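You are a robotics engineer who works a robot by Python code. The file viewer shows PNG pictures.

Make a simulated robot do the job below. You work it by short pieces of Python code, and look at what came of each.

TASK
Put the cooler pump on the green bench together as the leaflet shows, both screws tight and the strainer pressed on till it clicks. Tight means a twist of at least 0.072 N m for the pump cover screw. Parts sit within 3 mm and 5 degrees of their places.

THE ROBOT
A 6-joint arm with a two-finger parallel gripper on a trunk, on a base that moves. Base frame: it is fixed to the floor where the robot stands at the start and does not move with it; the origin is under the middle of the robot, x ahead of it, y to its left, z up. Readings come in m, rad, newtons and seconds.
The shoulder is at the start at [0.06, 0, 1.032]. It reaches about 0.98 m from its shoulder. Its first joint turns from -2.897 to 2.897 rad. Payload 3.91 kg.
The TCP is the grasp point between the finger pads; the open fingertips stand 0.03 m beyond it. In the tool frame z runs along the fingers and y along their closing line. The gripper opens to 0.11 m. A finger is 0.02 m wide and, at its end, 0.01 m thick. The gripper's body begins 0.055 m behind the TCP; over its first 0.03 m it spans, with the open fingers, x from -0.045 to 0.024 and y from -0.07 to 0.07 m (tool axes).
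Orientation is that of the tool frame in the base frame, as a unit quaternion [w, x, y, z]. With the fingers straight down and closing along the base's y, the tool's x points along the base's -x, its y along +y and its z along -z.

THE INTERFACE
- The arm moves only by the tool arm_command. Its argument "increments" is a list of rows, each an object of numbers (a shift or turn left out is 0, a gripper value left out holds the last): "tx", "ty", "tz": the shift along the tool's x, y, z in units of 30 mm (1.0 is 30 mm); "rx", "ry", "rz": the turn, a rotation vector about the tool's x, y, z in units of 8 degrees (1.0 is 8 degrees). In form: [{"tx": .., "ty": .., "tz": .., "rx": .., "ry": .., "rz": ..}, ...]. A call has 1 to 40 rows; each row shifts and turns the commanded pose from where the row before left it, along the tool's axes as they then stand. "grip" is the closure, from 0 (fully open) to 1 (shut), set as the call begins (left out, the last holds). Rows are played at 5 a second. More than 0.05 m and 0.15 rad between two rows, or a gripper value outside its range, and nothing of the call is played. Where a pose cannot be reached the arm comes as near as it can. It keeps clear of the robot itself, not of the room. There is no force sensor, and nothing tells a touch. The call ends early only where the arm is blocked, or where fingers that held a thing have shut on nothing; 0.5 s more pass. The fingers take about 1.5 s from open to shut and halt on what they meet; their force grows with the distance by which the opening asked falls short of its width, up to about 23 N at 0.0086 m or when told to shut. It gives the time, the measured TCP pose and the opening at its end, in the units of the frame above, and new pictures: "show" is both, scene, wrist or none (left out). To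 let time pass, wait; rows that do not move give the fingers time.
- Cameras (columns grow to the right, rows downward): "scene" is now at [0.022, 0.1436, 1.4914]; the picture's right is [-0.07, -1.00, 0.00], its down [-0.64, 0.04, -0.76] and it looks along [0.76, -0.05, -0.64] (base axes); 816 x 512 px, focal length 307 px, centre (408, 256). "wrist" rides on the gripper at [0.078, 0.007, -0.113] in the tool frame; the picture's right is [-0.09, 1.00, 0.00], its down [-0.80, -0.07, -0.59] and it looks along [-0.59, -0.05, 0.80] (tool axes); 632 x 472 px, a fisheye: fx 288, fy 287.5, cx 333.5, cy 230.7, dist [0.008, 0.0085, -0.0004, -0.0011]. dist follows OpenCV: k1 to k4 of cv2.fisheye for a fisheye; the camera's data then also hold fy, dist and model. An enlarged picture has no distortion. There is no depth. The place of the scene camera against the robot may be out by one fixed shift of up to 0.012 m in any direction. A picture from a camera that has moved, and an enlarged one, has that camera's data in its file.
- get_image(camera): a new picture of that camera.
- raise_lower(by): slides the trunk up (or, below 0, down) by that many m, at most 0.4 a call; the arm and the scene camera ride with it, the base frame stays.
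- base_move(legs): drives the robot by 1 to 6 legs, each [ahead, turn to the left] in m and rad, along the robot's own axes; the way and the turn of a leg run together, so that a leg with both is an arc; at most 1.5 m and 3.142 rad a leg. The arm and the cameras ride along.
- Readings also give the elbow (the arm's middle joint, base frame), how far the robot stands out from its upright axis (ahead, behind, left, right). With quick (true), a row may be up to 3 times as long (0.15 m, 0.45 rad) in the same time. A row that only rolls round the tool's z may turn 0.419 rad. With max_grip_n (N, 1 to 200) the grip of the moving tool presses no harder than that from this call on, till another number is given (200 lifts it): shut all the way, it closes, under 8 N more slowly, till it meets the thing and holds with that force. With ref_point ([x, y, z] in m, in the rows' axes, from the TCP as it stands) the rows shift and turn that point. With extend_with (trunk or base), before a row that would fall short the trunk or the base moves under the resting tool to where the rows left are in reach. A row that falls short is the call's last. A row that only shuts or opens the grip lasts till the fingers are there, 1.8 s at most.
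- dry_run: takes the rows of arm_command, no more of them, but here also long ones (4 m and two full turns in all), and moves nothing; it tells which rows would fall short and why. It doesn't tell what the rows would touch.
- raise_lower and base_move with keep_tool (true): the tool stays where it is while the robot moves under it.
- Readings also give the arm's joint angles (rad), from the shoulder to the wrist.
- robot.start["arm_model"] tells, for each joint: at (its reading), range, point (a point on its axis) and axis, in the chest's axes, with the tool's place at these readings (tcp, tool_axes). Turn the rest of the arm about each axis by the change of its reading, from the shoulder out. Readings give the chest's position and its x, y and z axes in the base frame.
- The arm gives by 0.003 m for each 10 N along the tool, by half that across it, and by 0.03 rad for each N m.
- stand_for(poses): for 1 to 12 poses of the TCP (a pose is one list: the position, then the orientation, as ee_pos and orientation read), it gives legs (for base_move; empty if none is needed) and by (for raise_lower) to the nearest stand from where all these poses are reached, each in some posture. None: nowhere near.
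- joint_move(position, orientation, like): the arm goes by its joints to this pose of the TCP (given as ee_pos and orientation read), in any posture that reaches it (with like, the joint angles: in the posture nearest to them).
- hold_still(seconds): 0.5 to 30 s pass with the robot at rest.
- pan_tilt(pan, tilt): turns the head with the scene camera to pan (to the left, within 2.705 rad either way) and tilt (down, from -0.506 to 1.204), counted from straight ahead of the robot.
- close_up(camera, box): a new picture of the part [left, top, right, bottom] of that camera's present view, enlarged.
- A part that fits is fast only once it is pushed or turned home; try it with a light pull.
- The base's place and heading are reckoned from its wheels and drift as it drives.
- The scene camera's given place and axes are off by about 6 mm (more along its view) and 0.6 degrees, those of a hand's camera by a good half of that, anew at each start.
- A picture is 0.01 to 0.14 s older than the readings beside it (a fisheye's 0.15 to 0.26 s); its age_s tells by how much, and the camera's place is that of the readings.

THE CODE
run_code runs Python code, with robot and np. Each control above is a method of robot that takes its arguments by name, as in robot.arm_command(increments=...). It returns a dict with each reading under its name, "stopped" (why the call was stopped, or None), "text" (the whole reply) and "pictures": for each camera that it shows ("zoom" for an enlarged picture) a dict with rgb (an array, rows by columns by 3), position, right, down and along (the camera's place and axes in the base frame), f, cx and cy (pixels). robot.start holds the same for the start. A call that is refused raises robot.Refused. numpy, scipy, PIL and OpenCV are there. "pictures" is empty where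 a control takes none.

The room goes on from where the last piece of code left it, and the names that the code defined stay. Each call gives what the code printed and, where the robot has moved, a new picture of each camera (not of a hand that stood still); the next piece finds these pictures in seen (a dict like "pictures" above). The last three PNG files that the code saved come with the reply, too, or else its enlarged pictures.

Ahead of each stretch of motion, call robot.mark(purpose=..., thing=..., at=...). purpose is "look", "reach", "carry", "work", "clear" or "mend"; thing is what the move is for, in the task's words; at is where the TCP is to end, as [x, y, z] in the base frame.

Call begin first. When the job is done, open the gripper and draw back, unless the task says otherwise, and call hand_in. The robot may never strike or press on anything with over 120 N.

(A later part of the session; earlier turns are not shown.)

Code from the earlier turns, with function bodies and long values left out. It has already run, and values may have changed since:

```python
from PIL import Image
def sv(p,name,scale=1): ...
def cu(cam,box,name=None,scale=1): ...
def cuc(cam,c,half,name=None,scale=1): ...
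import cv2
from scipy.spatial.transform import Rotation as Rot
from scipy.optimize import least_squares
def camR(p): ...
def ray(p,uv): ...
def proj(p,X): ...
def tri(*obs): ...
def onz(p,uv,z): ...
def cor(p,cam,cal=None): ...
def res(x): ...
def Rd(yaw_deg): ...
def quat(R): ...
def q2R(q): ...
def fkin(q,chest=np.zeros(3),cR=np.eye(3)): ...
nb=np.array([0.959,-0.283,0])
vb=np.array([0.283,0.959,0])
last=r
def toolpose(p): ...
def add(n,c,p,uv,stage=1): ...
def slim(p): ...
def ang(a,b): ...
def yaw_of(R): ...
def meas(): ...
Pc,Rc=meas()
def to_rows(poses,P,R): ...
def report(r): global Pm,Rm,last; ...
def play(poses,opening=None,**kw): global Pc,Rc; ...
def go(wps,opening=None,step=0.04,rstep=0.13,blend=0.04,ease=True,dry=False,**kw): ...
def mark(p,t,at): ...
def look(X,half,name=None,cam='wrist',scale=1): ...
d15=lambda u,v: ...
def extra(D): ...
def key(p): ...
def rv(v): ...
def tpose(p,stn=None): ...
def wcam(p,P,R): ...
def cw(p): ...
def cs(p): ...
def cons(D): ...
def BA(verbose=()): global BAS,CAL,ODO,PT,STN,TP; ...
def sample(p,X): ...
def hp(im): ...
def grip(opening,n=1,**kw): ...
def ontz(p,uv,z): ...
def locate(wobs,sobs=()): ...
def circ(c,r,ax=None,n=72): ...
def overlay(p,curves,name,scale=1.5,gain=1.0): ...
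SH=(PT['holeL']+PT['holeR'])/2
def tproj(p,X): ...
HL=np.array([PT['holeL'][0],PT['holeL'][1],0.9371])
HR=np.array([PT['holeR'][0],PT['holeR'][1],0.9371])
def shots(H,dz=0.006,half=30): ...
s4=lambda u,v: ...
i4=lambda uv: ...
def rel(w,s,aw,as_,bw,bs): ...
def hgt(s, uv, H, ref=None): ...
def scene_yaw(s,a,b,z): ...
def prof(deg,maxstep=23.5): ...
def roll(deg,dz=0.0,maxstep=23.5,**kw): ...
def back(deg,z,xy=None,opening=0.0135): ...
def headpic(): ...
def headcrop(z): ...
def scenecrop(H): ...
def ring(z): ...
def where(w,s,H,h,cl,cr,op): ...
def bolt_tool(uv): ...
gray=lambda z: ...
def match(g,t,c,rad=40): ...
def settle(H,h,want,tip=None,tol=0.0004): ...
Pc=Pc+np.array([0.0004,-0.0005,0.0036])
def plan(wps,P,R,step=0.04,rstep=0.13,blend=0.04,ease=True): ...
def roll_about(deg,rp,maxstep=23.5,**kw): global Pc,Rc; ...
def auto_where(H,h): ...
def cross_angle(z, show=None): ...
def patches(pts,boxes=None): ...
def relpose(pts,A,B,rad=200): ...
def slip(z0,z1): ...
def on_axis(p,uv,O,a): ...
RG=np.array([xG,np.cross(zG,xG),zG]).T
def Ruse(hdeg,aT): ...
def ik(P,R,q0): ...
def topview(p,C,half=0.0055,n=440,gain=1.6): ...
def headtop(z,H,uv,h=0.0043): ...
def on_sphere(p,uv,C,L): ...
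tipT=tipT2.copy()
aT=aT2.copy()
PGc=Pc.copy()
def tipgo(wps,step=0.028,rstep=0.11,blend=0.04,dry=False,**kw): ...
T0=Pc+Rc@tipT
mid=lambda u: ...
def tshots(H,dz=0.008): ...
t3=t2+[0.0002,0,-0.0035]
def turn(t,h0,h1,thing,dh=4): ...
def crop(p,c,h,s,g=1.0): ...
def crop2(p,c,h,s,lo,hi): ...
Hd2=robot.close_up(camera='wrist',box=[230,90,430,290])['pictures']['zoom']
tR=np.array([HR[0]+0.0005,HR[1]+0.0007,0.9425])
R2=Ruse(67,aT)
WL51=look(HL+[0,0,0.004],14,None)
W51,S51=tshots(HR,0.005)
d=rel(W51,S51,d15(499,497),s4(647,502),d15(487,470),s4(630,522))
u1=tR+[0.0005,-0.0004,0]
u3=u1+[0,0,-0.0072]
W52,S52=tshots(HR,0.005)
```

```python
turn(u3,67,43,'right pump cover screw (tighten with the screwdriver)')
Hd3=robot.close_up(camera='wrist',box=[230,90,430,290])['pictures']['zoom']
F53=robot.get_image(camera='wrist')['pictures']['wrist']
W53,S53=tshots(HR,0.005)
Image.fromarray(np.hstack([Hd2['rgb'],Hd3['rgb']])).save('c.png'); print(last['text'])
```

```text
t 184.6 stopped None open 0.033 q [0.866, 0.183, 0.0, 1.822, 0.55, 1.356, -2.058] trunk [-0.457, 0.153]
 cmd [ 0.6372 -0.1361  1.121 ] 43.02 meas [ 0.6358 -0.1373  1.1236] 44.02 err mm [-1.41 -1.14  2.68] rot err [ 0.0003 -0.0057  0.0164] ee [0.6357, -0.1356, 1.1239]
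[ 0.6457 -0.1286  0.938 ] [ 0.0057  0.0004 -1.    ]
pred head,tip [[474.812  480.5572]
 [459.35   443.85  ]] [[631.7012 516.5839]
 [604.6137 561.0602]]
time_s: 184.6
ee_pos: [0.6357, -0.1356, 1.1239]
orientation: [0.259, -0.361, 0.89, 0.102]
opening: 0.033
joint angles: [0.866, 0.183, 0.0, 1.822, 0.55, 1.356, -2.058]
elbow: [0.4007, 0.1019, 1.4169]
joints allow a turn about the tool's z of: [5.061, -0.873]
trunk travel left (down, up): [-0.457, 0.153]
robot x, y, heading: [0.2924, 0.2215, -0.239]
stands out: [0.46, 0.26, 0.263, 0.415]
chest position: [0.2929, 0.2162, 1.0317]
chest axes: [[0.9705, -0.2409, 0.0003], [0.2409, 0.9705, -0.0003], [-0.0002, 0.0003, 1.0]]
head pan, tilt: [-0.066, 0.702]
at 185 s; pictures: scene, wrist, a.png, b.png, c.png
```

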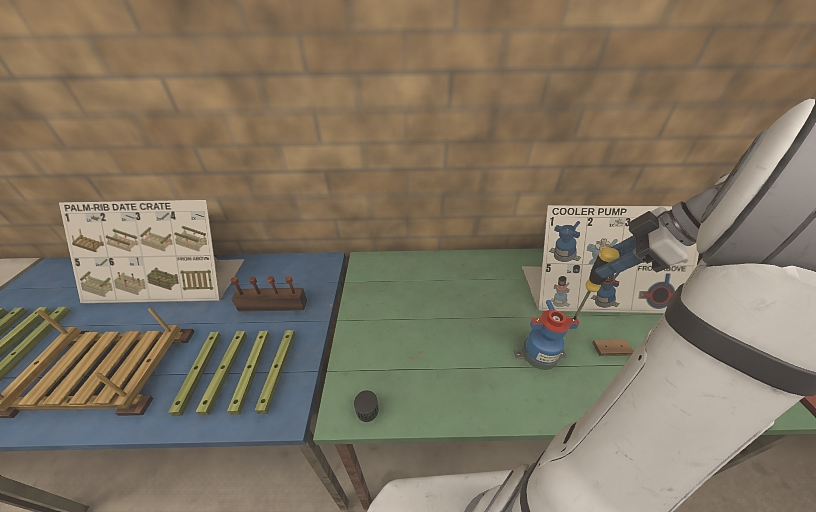

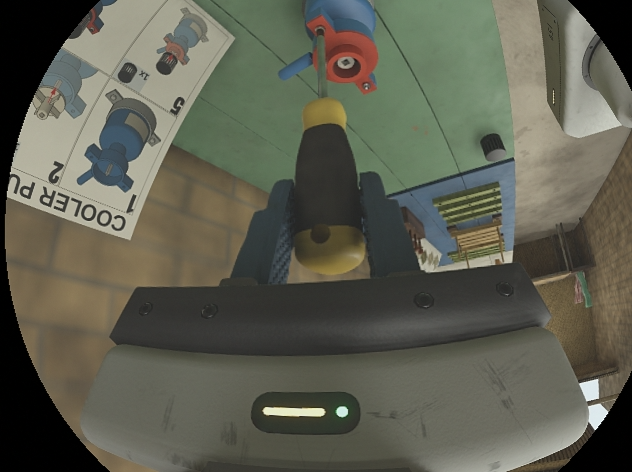

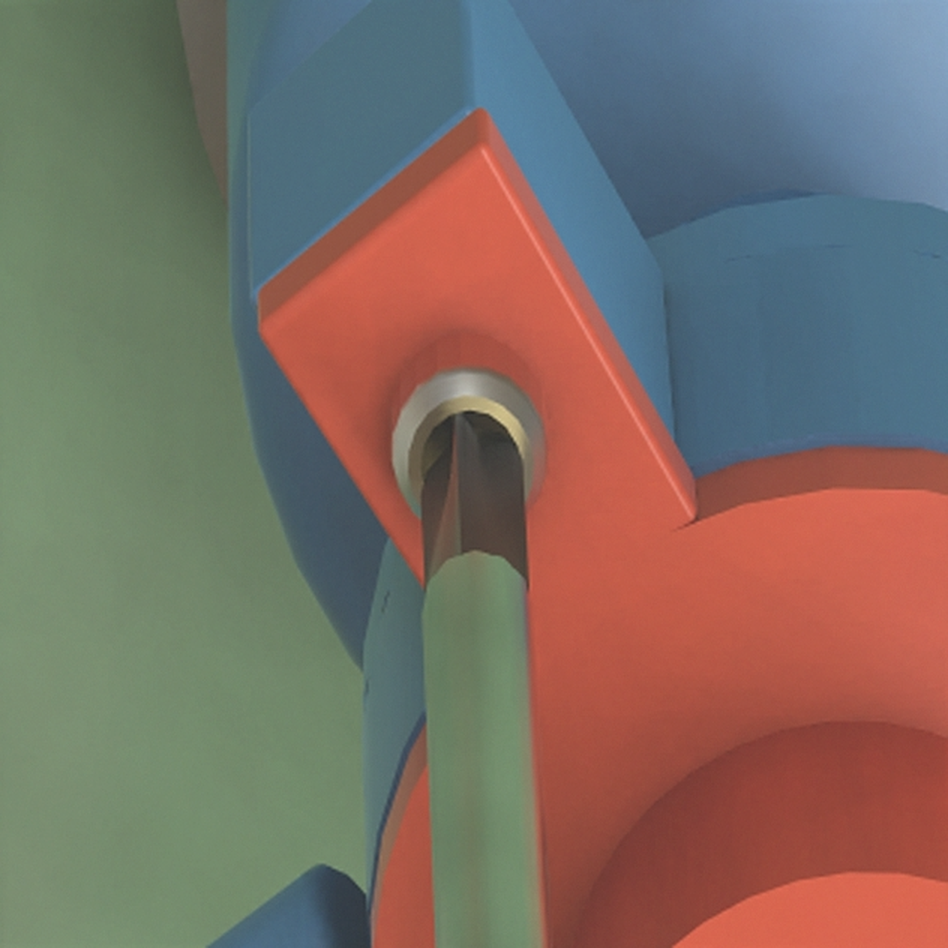

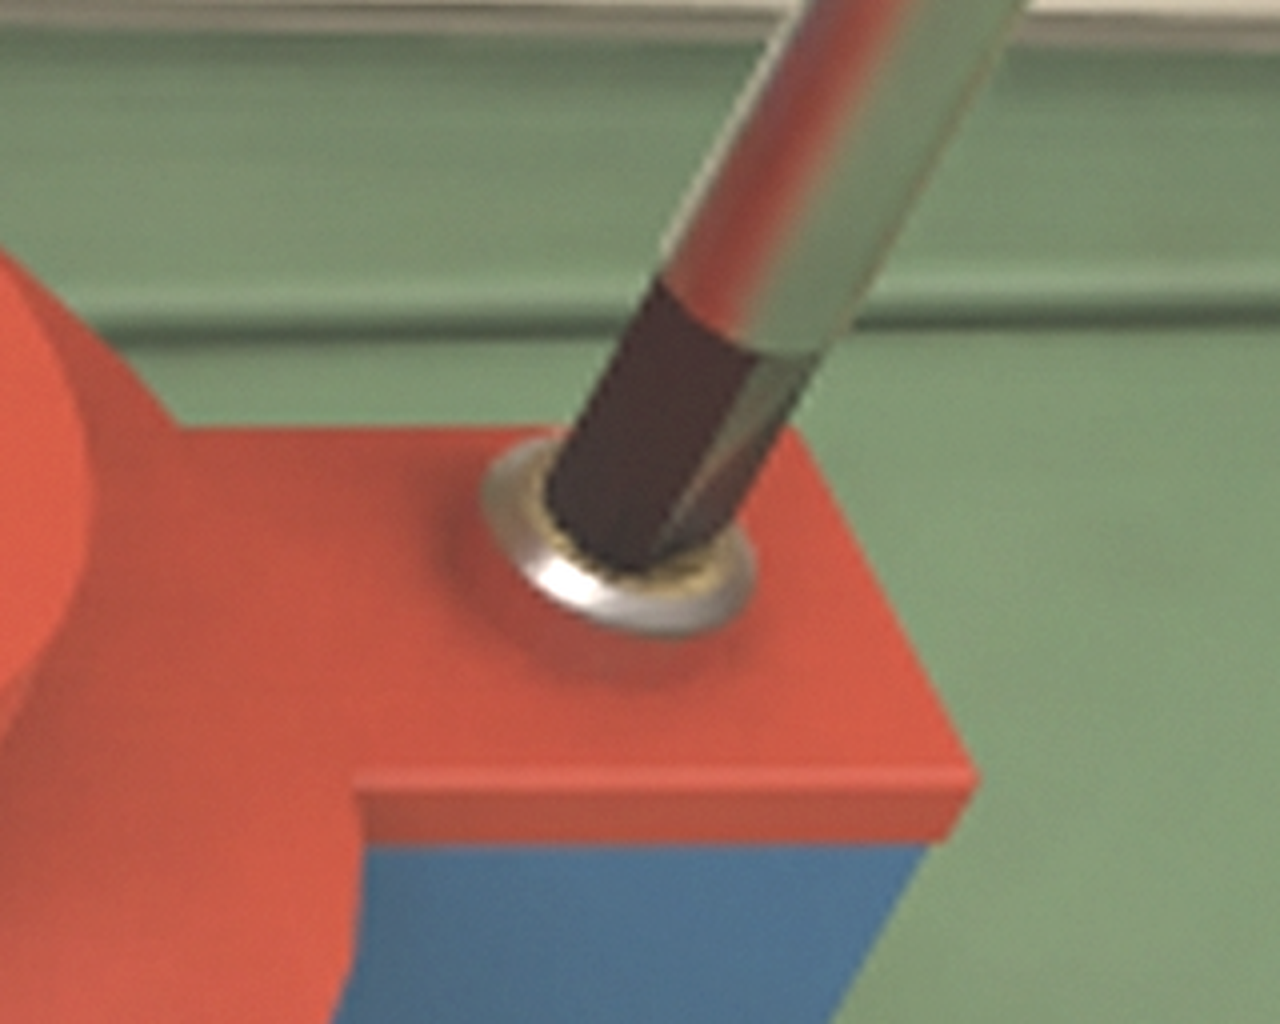

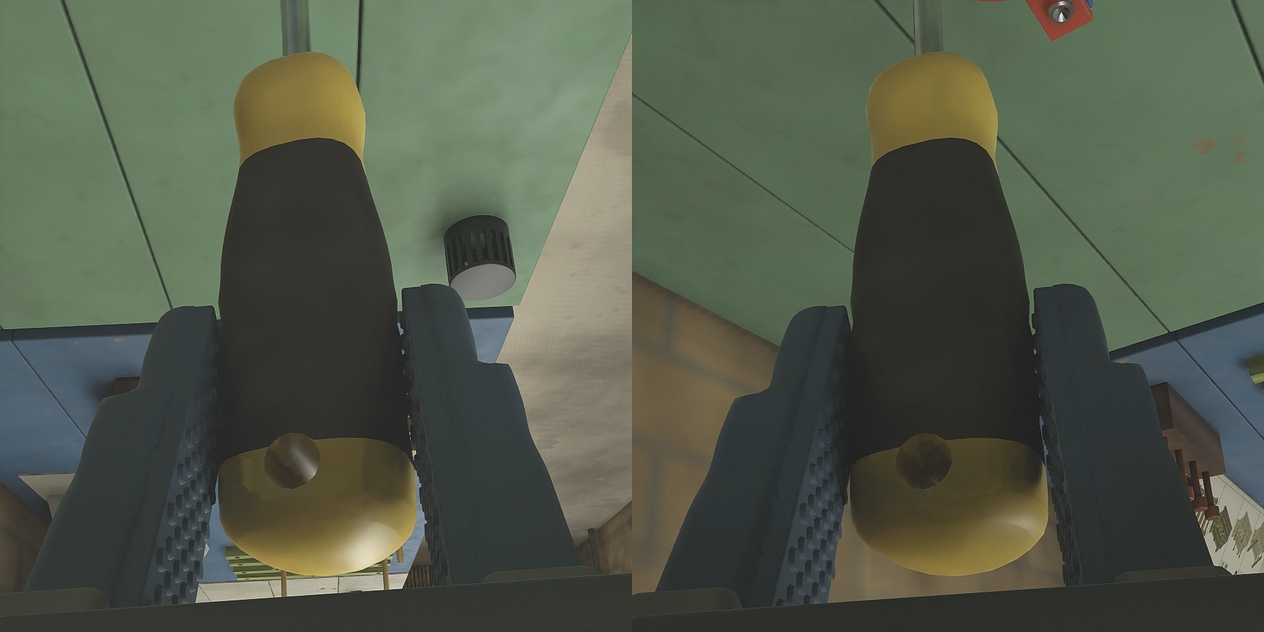

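```python
Image.fromarray(np.hstack([crop2(W52,d15(487,487),50,6,15,80),crop2(W53,d15(469,461),50,6,15,80)])).save('a.png')
L5=cu('wrist',[105,0,225,120],'b.png',1.5) if False else robot.close_up(camera='wrist',box=[105,0,225,120])['pictures']['zoom']
Image.fromarray(np.clip(L5['rgb'][::-1,::-1]*1.4,0,255).astype(np.uint8)).resize((948,948),Image.LANCZOS).save('b.png')
Wstr2=robot.close_up(camera='wrist',box=[462,117,522,177])['pictures']['zoom']
Sstr2=robot.close_up(camera='scene',box=[336,386,396,426])['pictures']['zoom']
im=np.zeros((632,632+Sstr2['rgb'].shape[1],3),np.uint8); im[:,:632]=Wstr2['rgb']; im[:Sstr2['rgb'].shape[0],632:]=Sstr2['rgb'][:632]
Image.fromarray(np.clip((im/255.)**0.7*280,0,255).astype(np.uint8)).save('c.png'); print(Sstr2['rgb'].shape)
```

```text
(512, 816, 3)
at 185 s; pictures: a.png, b.png, c.png
```

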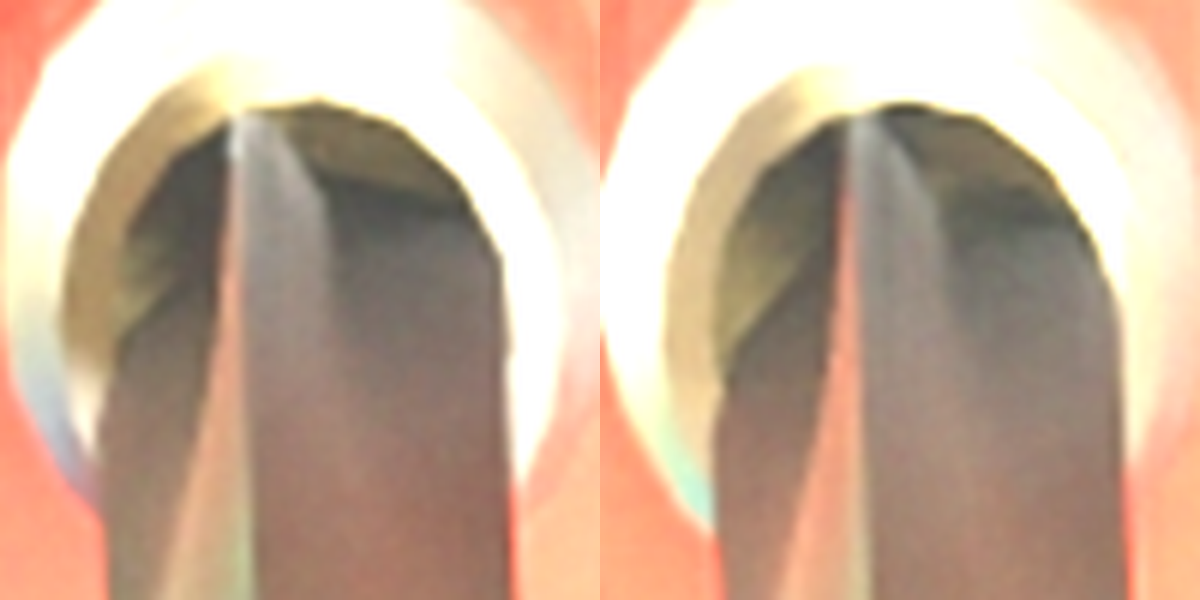

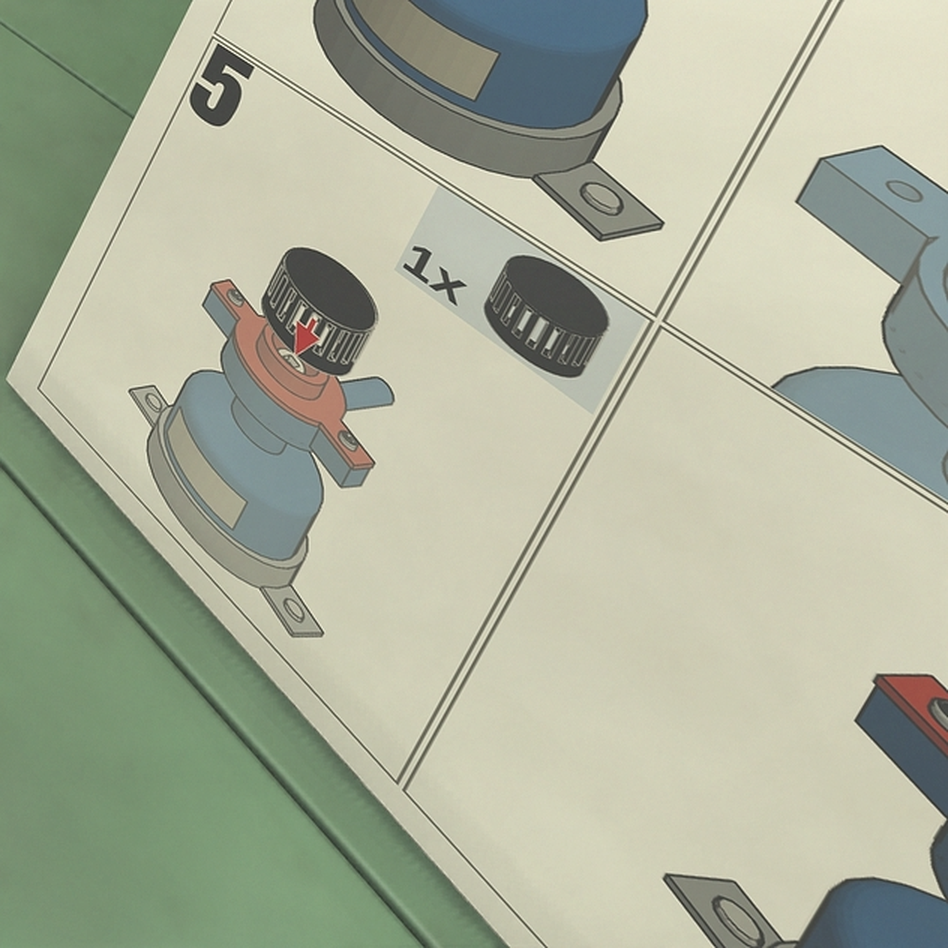

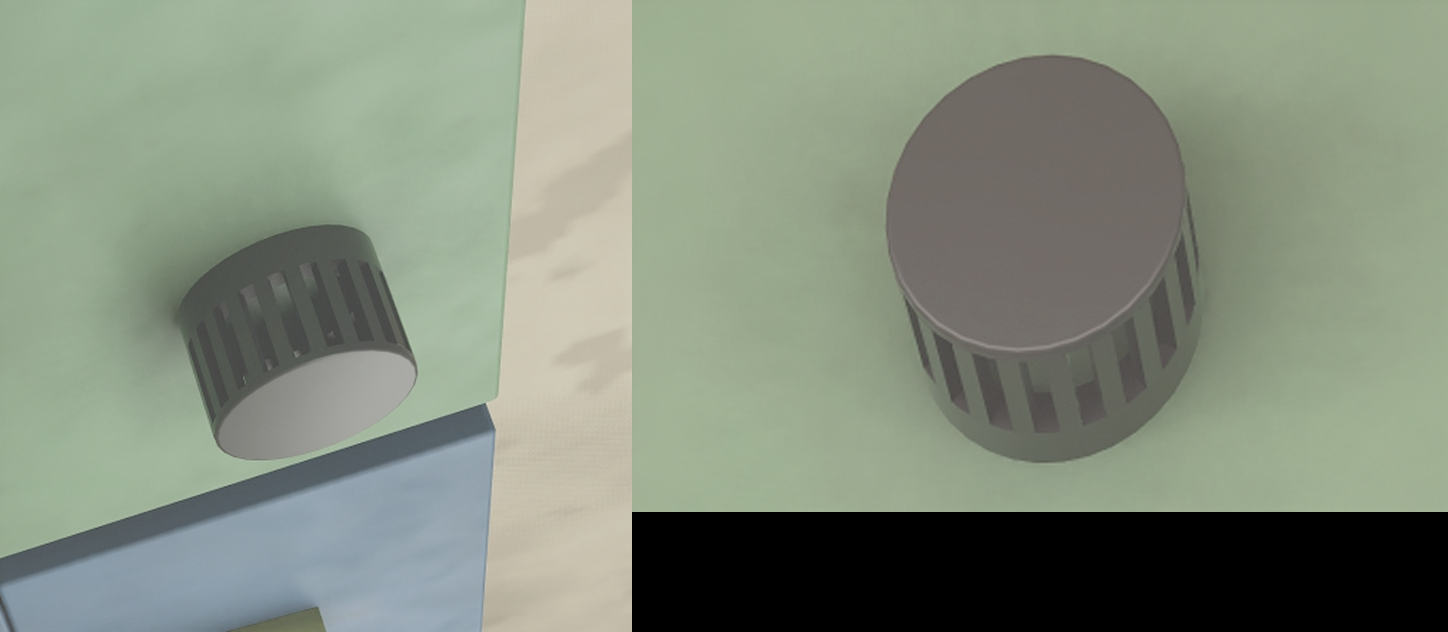

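```python
R3=Ruse(43,aT); v1=np.array([u3[0],u3[1],0.964])
mark('clear','right pump cover screw (screwdriver out)',v1-R3@tipT)
tipgo([(v1,R3)],step=0.012)
print(Pm+Rm@tipT, Rm@aT)
F54=robot.get_image(camera='wrist')['pictures']['wrist']
W54,S54=tshots(HR,0.005)
WL54=look(HL+[0,0,0.004],14,None)
Image.fromarray(np.hstack([topview(cw(WL54),HL+[0,0,0.0043],0.007),topview(cw(W54),HR+[0,0,0.0043],0.007)])).save('c.png')
print(PGc,RG,T0, PGc+RG@tipT)
```

```text
t 186.0 stopped None open 0.033 q [0.864, 0.164, 0.0, 1.777, 0.541, 1.408, -2.009] trunk [-0.457, 0.153]
 cmd [ 0.6372 -0.1361  1.1497] 43.02 meas [ 0.6364 -0.137   1.1486] 43.21 err mm [-0.84 -0.89 -1.03] rot err [0.0013 0.0025 0.004 ] ee [0.6379, -0.1355, 1.1478]
[ 0.6449 -0.1283  0.963 ] [-0.0025  0.0013 -1.    ]
pred head,tip [[484.1853 483.0358]
 [495.65   698.25  ]] [[632.4908 520.8693]
 [856.9558 135.0095]]
[0.9001 0.2037 0.8283] [[-0.2677 -0.8858 -0.3791]
 [-0.5109  0.4641 -0.7236]
 [ 0.8169 -0.     -0.5768]] [0.8143 0.0401 0.8059] [0.8143 0.0401 0.8059]
at 186 s; pictures: scene, wrist, a.png, b.png, c.png
```

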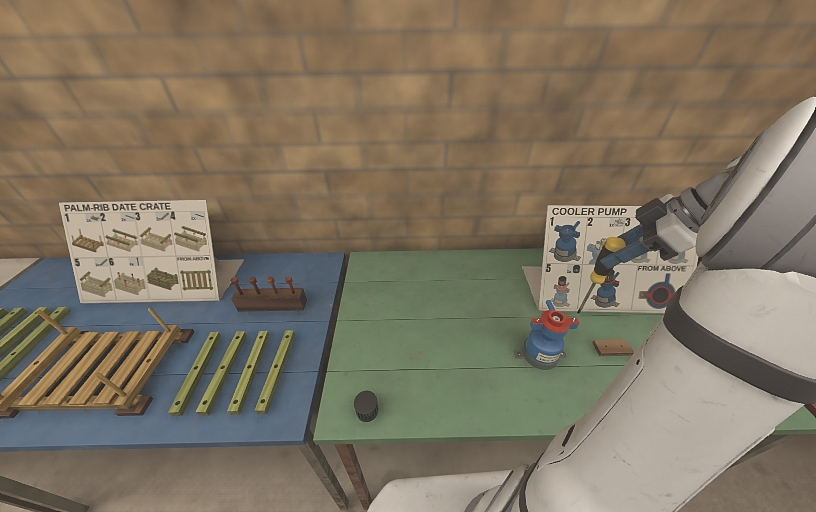

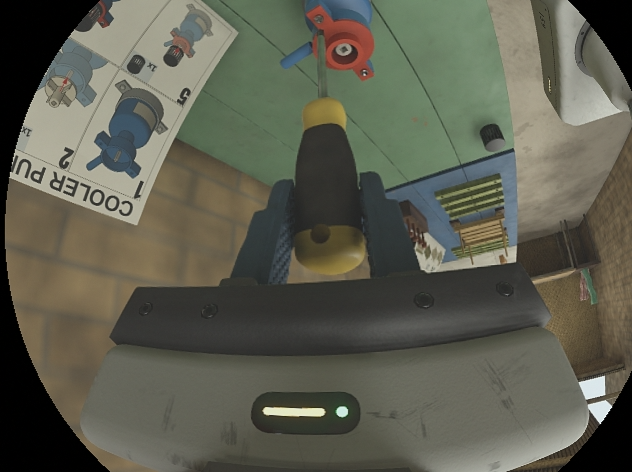

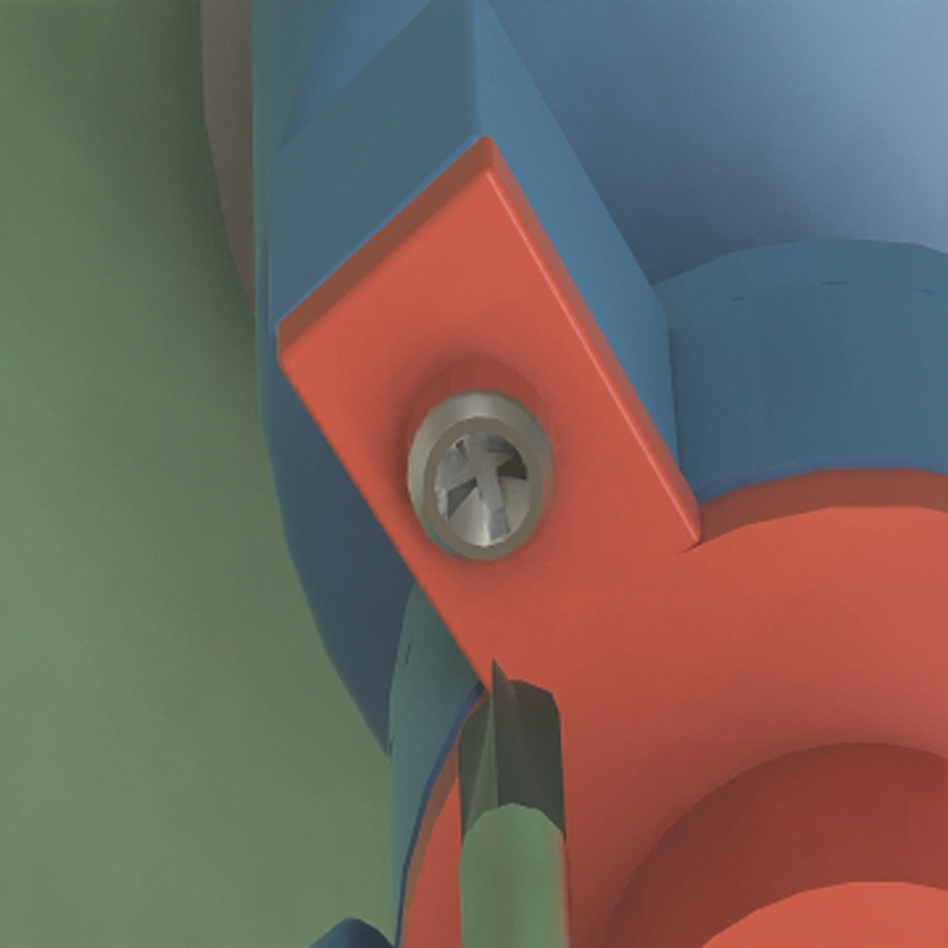

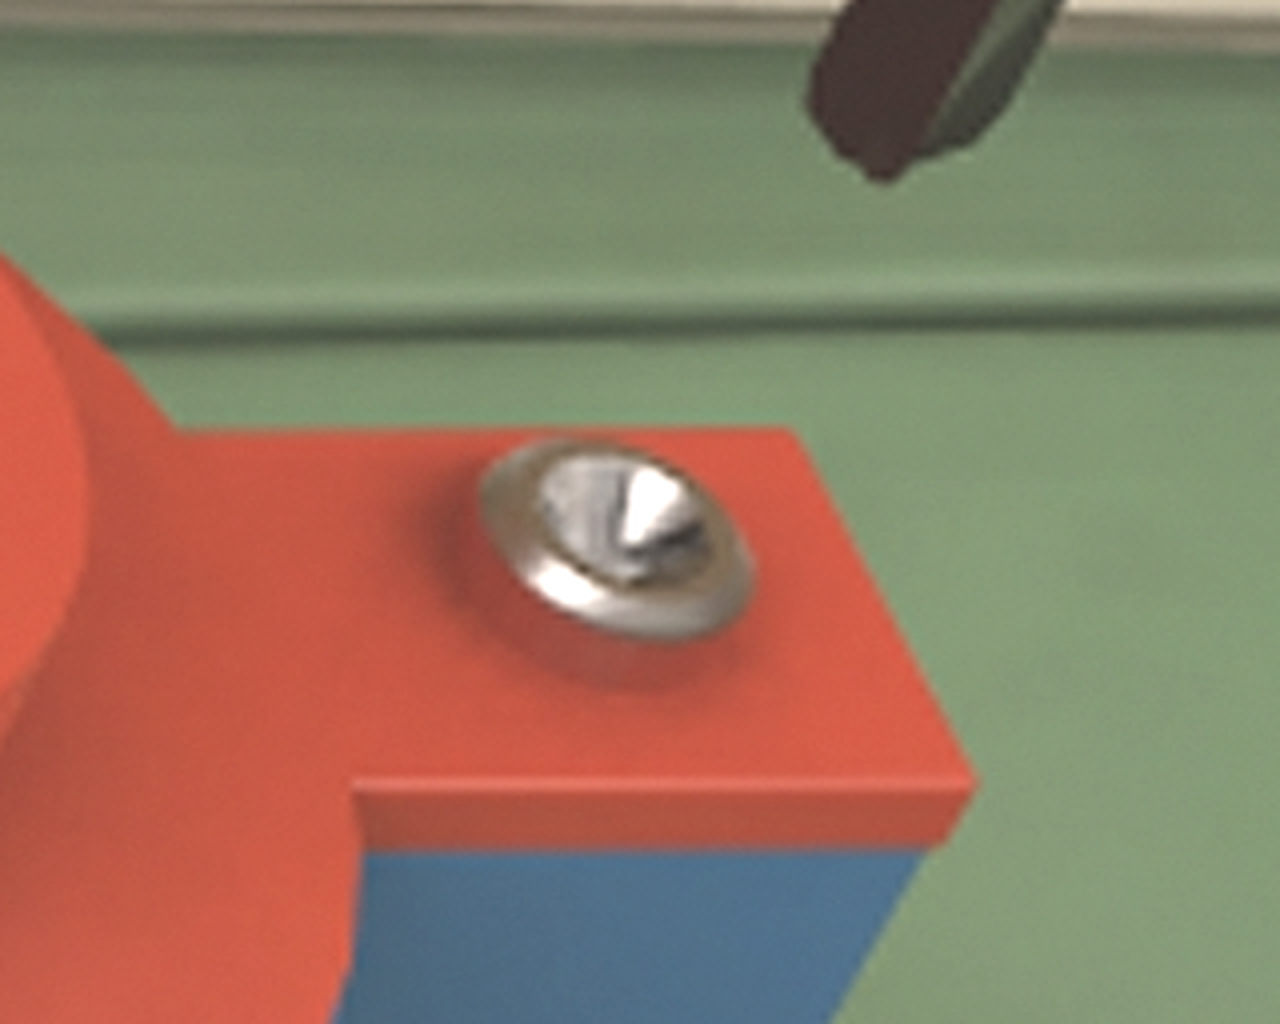

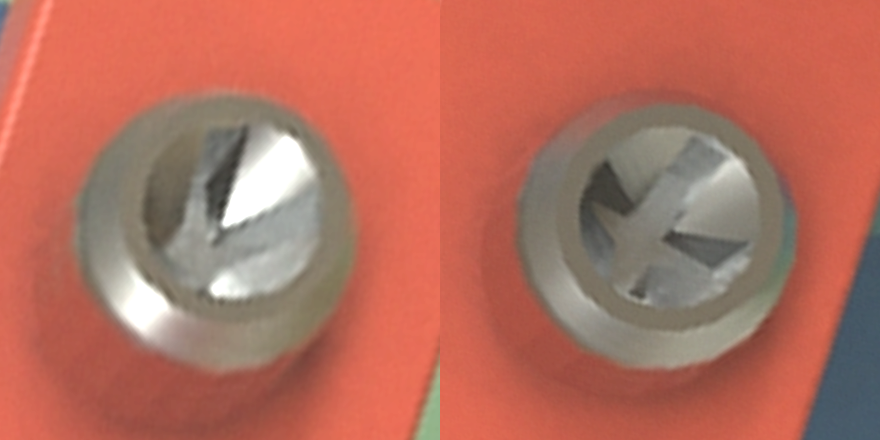

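```python
def sl(Ra,Rb,f): return Ra@rv(f*Rot.from_matrix(Ra.T@Rb).as_rotvec())
wps=[(np.array([0.662,-0.085,0.99]),sl(R3,RG,0.08)),(np.array([0.765,0.035,0.975]),sl(R3,RG,0.58)),(T0+[0,0,0.05],RG),(T0+[0,0,0.006],RG)]
ps=tipgo(wps,dry=True)
for p,R in ps:
    P=p-R@tipT
    pts=np.array([P+R@np.array(x) for x in [[0,0,0.03],[0.03,0.1,-0.07],[0.03,-0.1,-0.07],[-0.05,0.1,-0.07],[-0.05,-0.1,-0.07],[0.11,0,-0.11],[0,0,-0.25]]])
    u=pts[:,:2]@nb[:2]; v=pts[:,:2]@vb[:2]
    dl=np.sqrt(np.maximum(0.785-u,0)**2+np.maximum(v-0.045,0)**2+np.maximum(pts[:,2]-1.06,0)**2).min()
    print(p,P,'leaf',round(dl,3),'umax',round(u.max(),3),'r pump',round(np.linalg.norm(p[:2]-SH[:2]),3))
```

```text
DRY 20 0.04048407974043674 every row is in reach
[ 0.6494 -0.119   0.9693] [ 0.6432 -0.1238  1.1552] leaf 0.147 umax 0.742 r pump 0.031
[ 0.6559 -0.1017  0.9797] [ 0.6553 -0.0992  1.1657] leaf 0.156 umax 0.748 r pump 0.013
[ 0.6661 -0.082   0.9873] [ 0.6734 -0.069   1.1728] leaf 0.168 umax 0.76 r pump 0.012
[ 0.6792 -0.065   0.9875] [ 0.6976 -0.0366  1.1705] leaf 0.179 umax 0.777 r pump 0.033
[ 0.6931 -0.0488  0.9855] [ 0.7222 -0.0051  1.164 ] leaf 0.187 umax 0.795 r pump 0.054
[ 0.707  -0.0325  0.9834] [0.7462 0.0261 1.1556] leaf 0.204 umax 0.813 r pump 0.076
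[ 0.721  -0.0163  0.9814] [0.7694 0.0569 1.1455] leaf 0.228 umax 0.829 r pump 0.097
[ 0.7349 -0.0001  0.9794] [0.7918 0.0872 1.1336] leaf 0.256 umax 0.844 r pump 0.119
[0.7487 0.0159 0.977 ] [0.8132 0.1164 1.1197] leaf 0.286 umax 0.859 r pump 0.14
[0.761  0.0278 0.9702] [0.832  0.1407 1.0999] leaf 0.312 umax 0.872 r pump 0.157
[0.7712 0.0346 0.9576] [0.8478 0.1589 1.073 ] leaf 0.332 umax 0.883 r pump 0.169
[0.7796 0.0365 0.9397] [0.8605 0.1711 1.0395] leaf 0.348 umax 0.893 r pump 0.176
[0.7876 0.0373 0.9205] [0.8716 0.1809 1.0038] leaf 0.358 umax 0.901 r pump 0.182
[0.7955 0.0381 0.9013] [0.8815 0.1894 0.9672] leaf 0.367 umax 0.908 r pump 0.188
[0.8035 0.039  0.8821] [0.8902 0.1965 0.9299] leaf 0.374 umax 0.914 r pump 0.195
[0.8109 0.0397 0.8624] [0.8971 0.202  0.8917] leaf 0.379 umax 0.918 r pump 0.201
[0.8142 0.0401 0.8389] [0.9    0.2037 0.8614] leaf 0.381 umax 0.92 r pump 0.204
[0.8143 0.0401 0.8209] [0.9001 0.2037 0.8433] leaf 0.381 umax 0.92 r pump 0.204
[0.8143 0.0401 0.8128] [0.9001 0.2037 0.8352] leaf 0.381 umax 0.92 r pump 0.204
[0.8143 0.0401 0.8119] [0.9001 0.2037 0.8343] leaf 0.381 umax 0.92 r pump 0.204
at 186 s; pictures: scene, wrist
```

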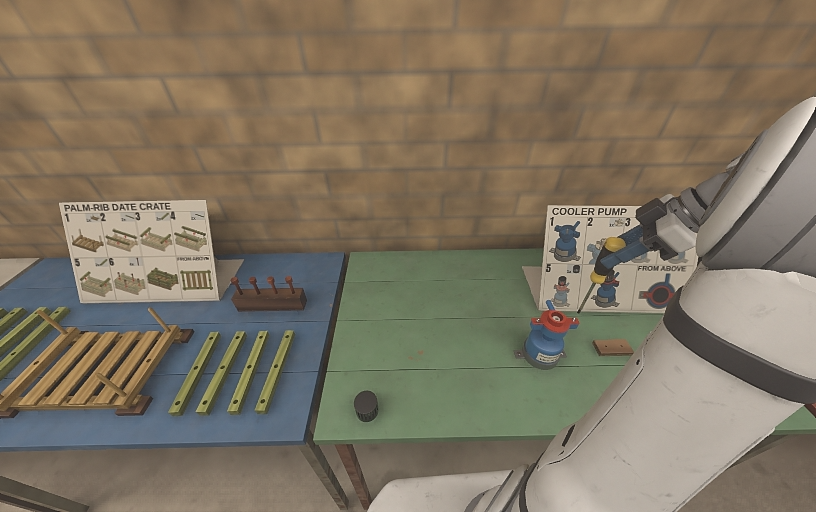

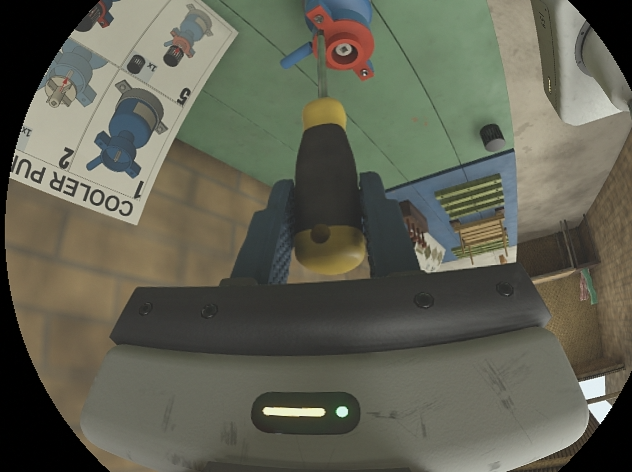

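```python
poses=[(p-R@tipT,R) for p,R in ps[:-2]]+[(PGc+[0,0,z],RG) for z in [0.006,0.002,0.0004,0.0002]]
print(robot.dry_run(increments=to_rows(poses,Pc,Rc))['text'])
mark('carry','screwdriver (back to its place)',PGc)
play(poses)
Sd=look((PGc+T0)/2,50,'a.png','scene')
```

```text
every row is in reach
t 190.8 stopped None open 0.0329 q [-0.48, 1.065, 0.0, 1.339, -0.66, 1.513, -0.536] trunk [-0.457, 0.153]
 cmd [0.9001 0.2037 0.8285] 62.35 meas [0.8999 0.204  0.827 ] 62.36 err mm [-0.17  0.36 -1.53] rot err [ 0.0004  0.0059 -0.0026] ee [0.9005, 0.2043, 0.8274]
at 191 s; pictures: scene, wrist, a.png
```

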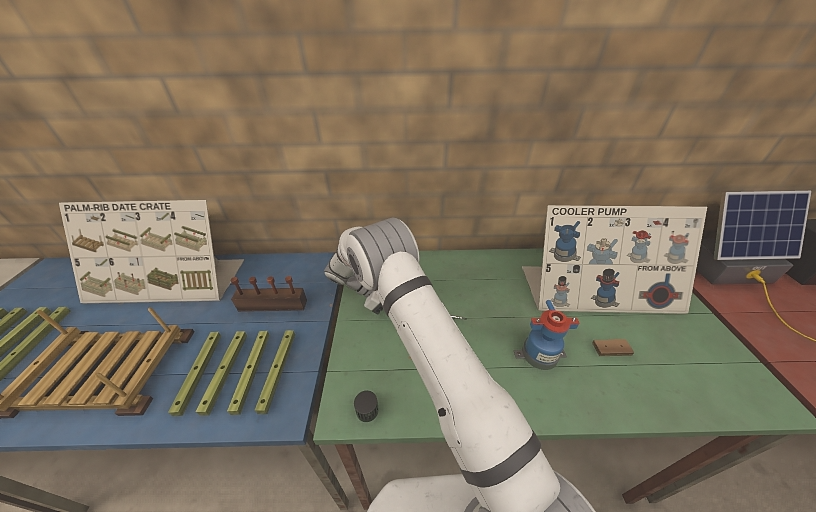

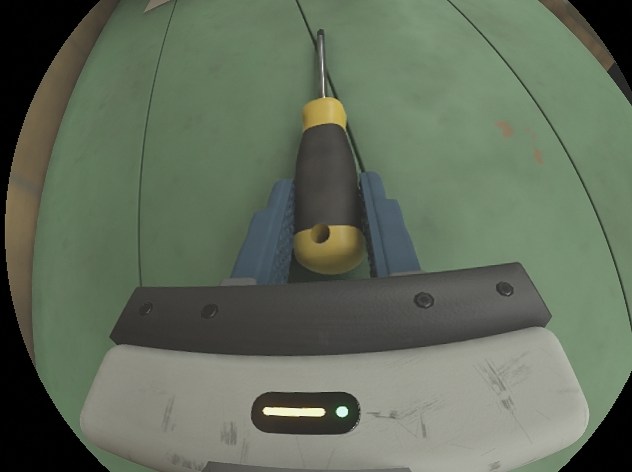

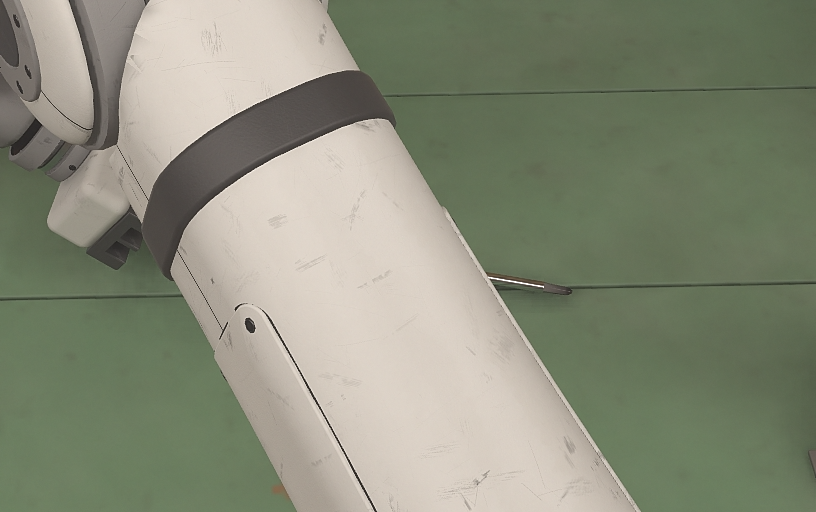

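```python
from scipy.spatial import ConvexHull
def silh(p,seed,thr=1.14):
    a=cv2.GaussianBlur(p['rgb'].astype(np.float32),(0,0),1.0)
    m=((a[...,1]-a[...,0])<thr).astype(np.uint8)
    m=cv2.morphologyEx(m,cv2.MORPH_OPEN,np.ones((3,3),np.uint8))
    n,l=cv2.connectedComponents(m); k=l[seed[1],seed[0]]
    c=max(cv2.findContours((l==k).astype(np.uint8),cv2.RETR_EXTERNAL,cv2.CHAIN_APPROX_NONE)[0],key=len)[:,0].astype(float)
    return c
def cylhull(cam,c,r,z0,z1,n=72):
    t=np.linspace(0,2*np.pi,n,endpoint=False); ring=np.stack([c[0]+r*np.cos(t),c[1]+r*np.sin(t)],1)
    X=np.vstack([np.c_[ring,np.full(n,z0)],np.c_[ring,np.full(n,z1)]]); return ConvexHull(proj(cam,X))
def hd(H,pts): return (pts@H.equations[:,:2].T+H.equations[:,2]).max(1)
cS=silh(Sstr2,(400,200),10); cW=silh(Wstr2,(320,400),9)
print(len(cS),cS.min(0),cS.max(0),len(cW),cW.min(0),cW.max(0))
for nm,obs in [('s',[(cs(Sstr2),cS)]),('w',[(cw(Wstr2),cW)]),('both',[(cs(Sstr2),cS),(cw(Wstr2),cW)])]:
    s=least_squares(lambda x:np.concatenate([hd(cylhull(cam,x[:2],x[2],0.8003,0.8003+x[3]),c[::4]) for cam,c in obs]),[0.65,0.36,0.025,0.035],x_scale=0.001,loss='soft_l1',diff_step=1e-4)
    print(nm,s.x,np.std(s.fun))
    if nm=='s': STR=s.x
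def drawc(p,cam,x,c):
    im=np.clip((p['rgb']/255.)**0.7*280,0,255).astype(np.uint8).copy()
    for z in [0.8003,0.8003+x[3]]:
        cv2.polylines(im,[np.round(proj(cam,circ(np.array([x[0],x[1],z]),x[2]))*16).astype(np.int32)],True,(255,255,0),1,cv2.LINE_AA,4)
    for q in c[::6]: cv2.circle(im,(int(q[0]),int(q[1])),1,(255,0,0),-1)
    return im
Image.fromarray(drawc(Sstr2,cs(Sstr2),STR,cS)).save('a.png'); Image.fromarray(drawc(Wstr2,cw(Wstr2),STR,cW)).save('b.png')
Lf=robot.close_up(camera='scene',box=[535,255,700,315])['pictures']['zoom']; sv(Lf,'c.png',2)
```

```text
1529 [241.  54.] [646. 463.] 732 [163. 225.] [416. 459.]
s [0.6634 0.3579 0.0318 0.0136] 12.456761461883115
w [0.6588 0.3607 0.0246 0.0428] 3.6190806467955485
both [0.6573 0.3592 0.0277 0.0371] 18.347132279938062
at 191 s; pictures: a.png, b.png, c.png
```

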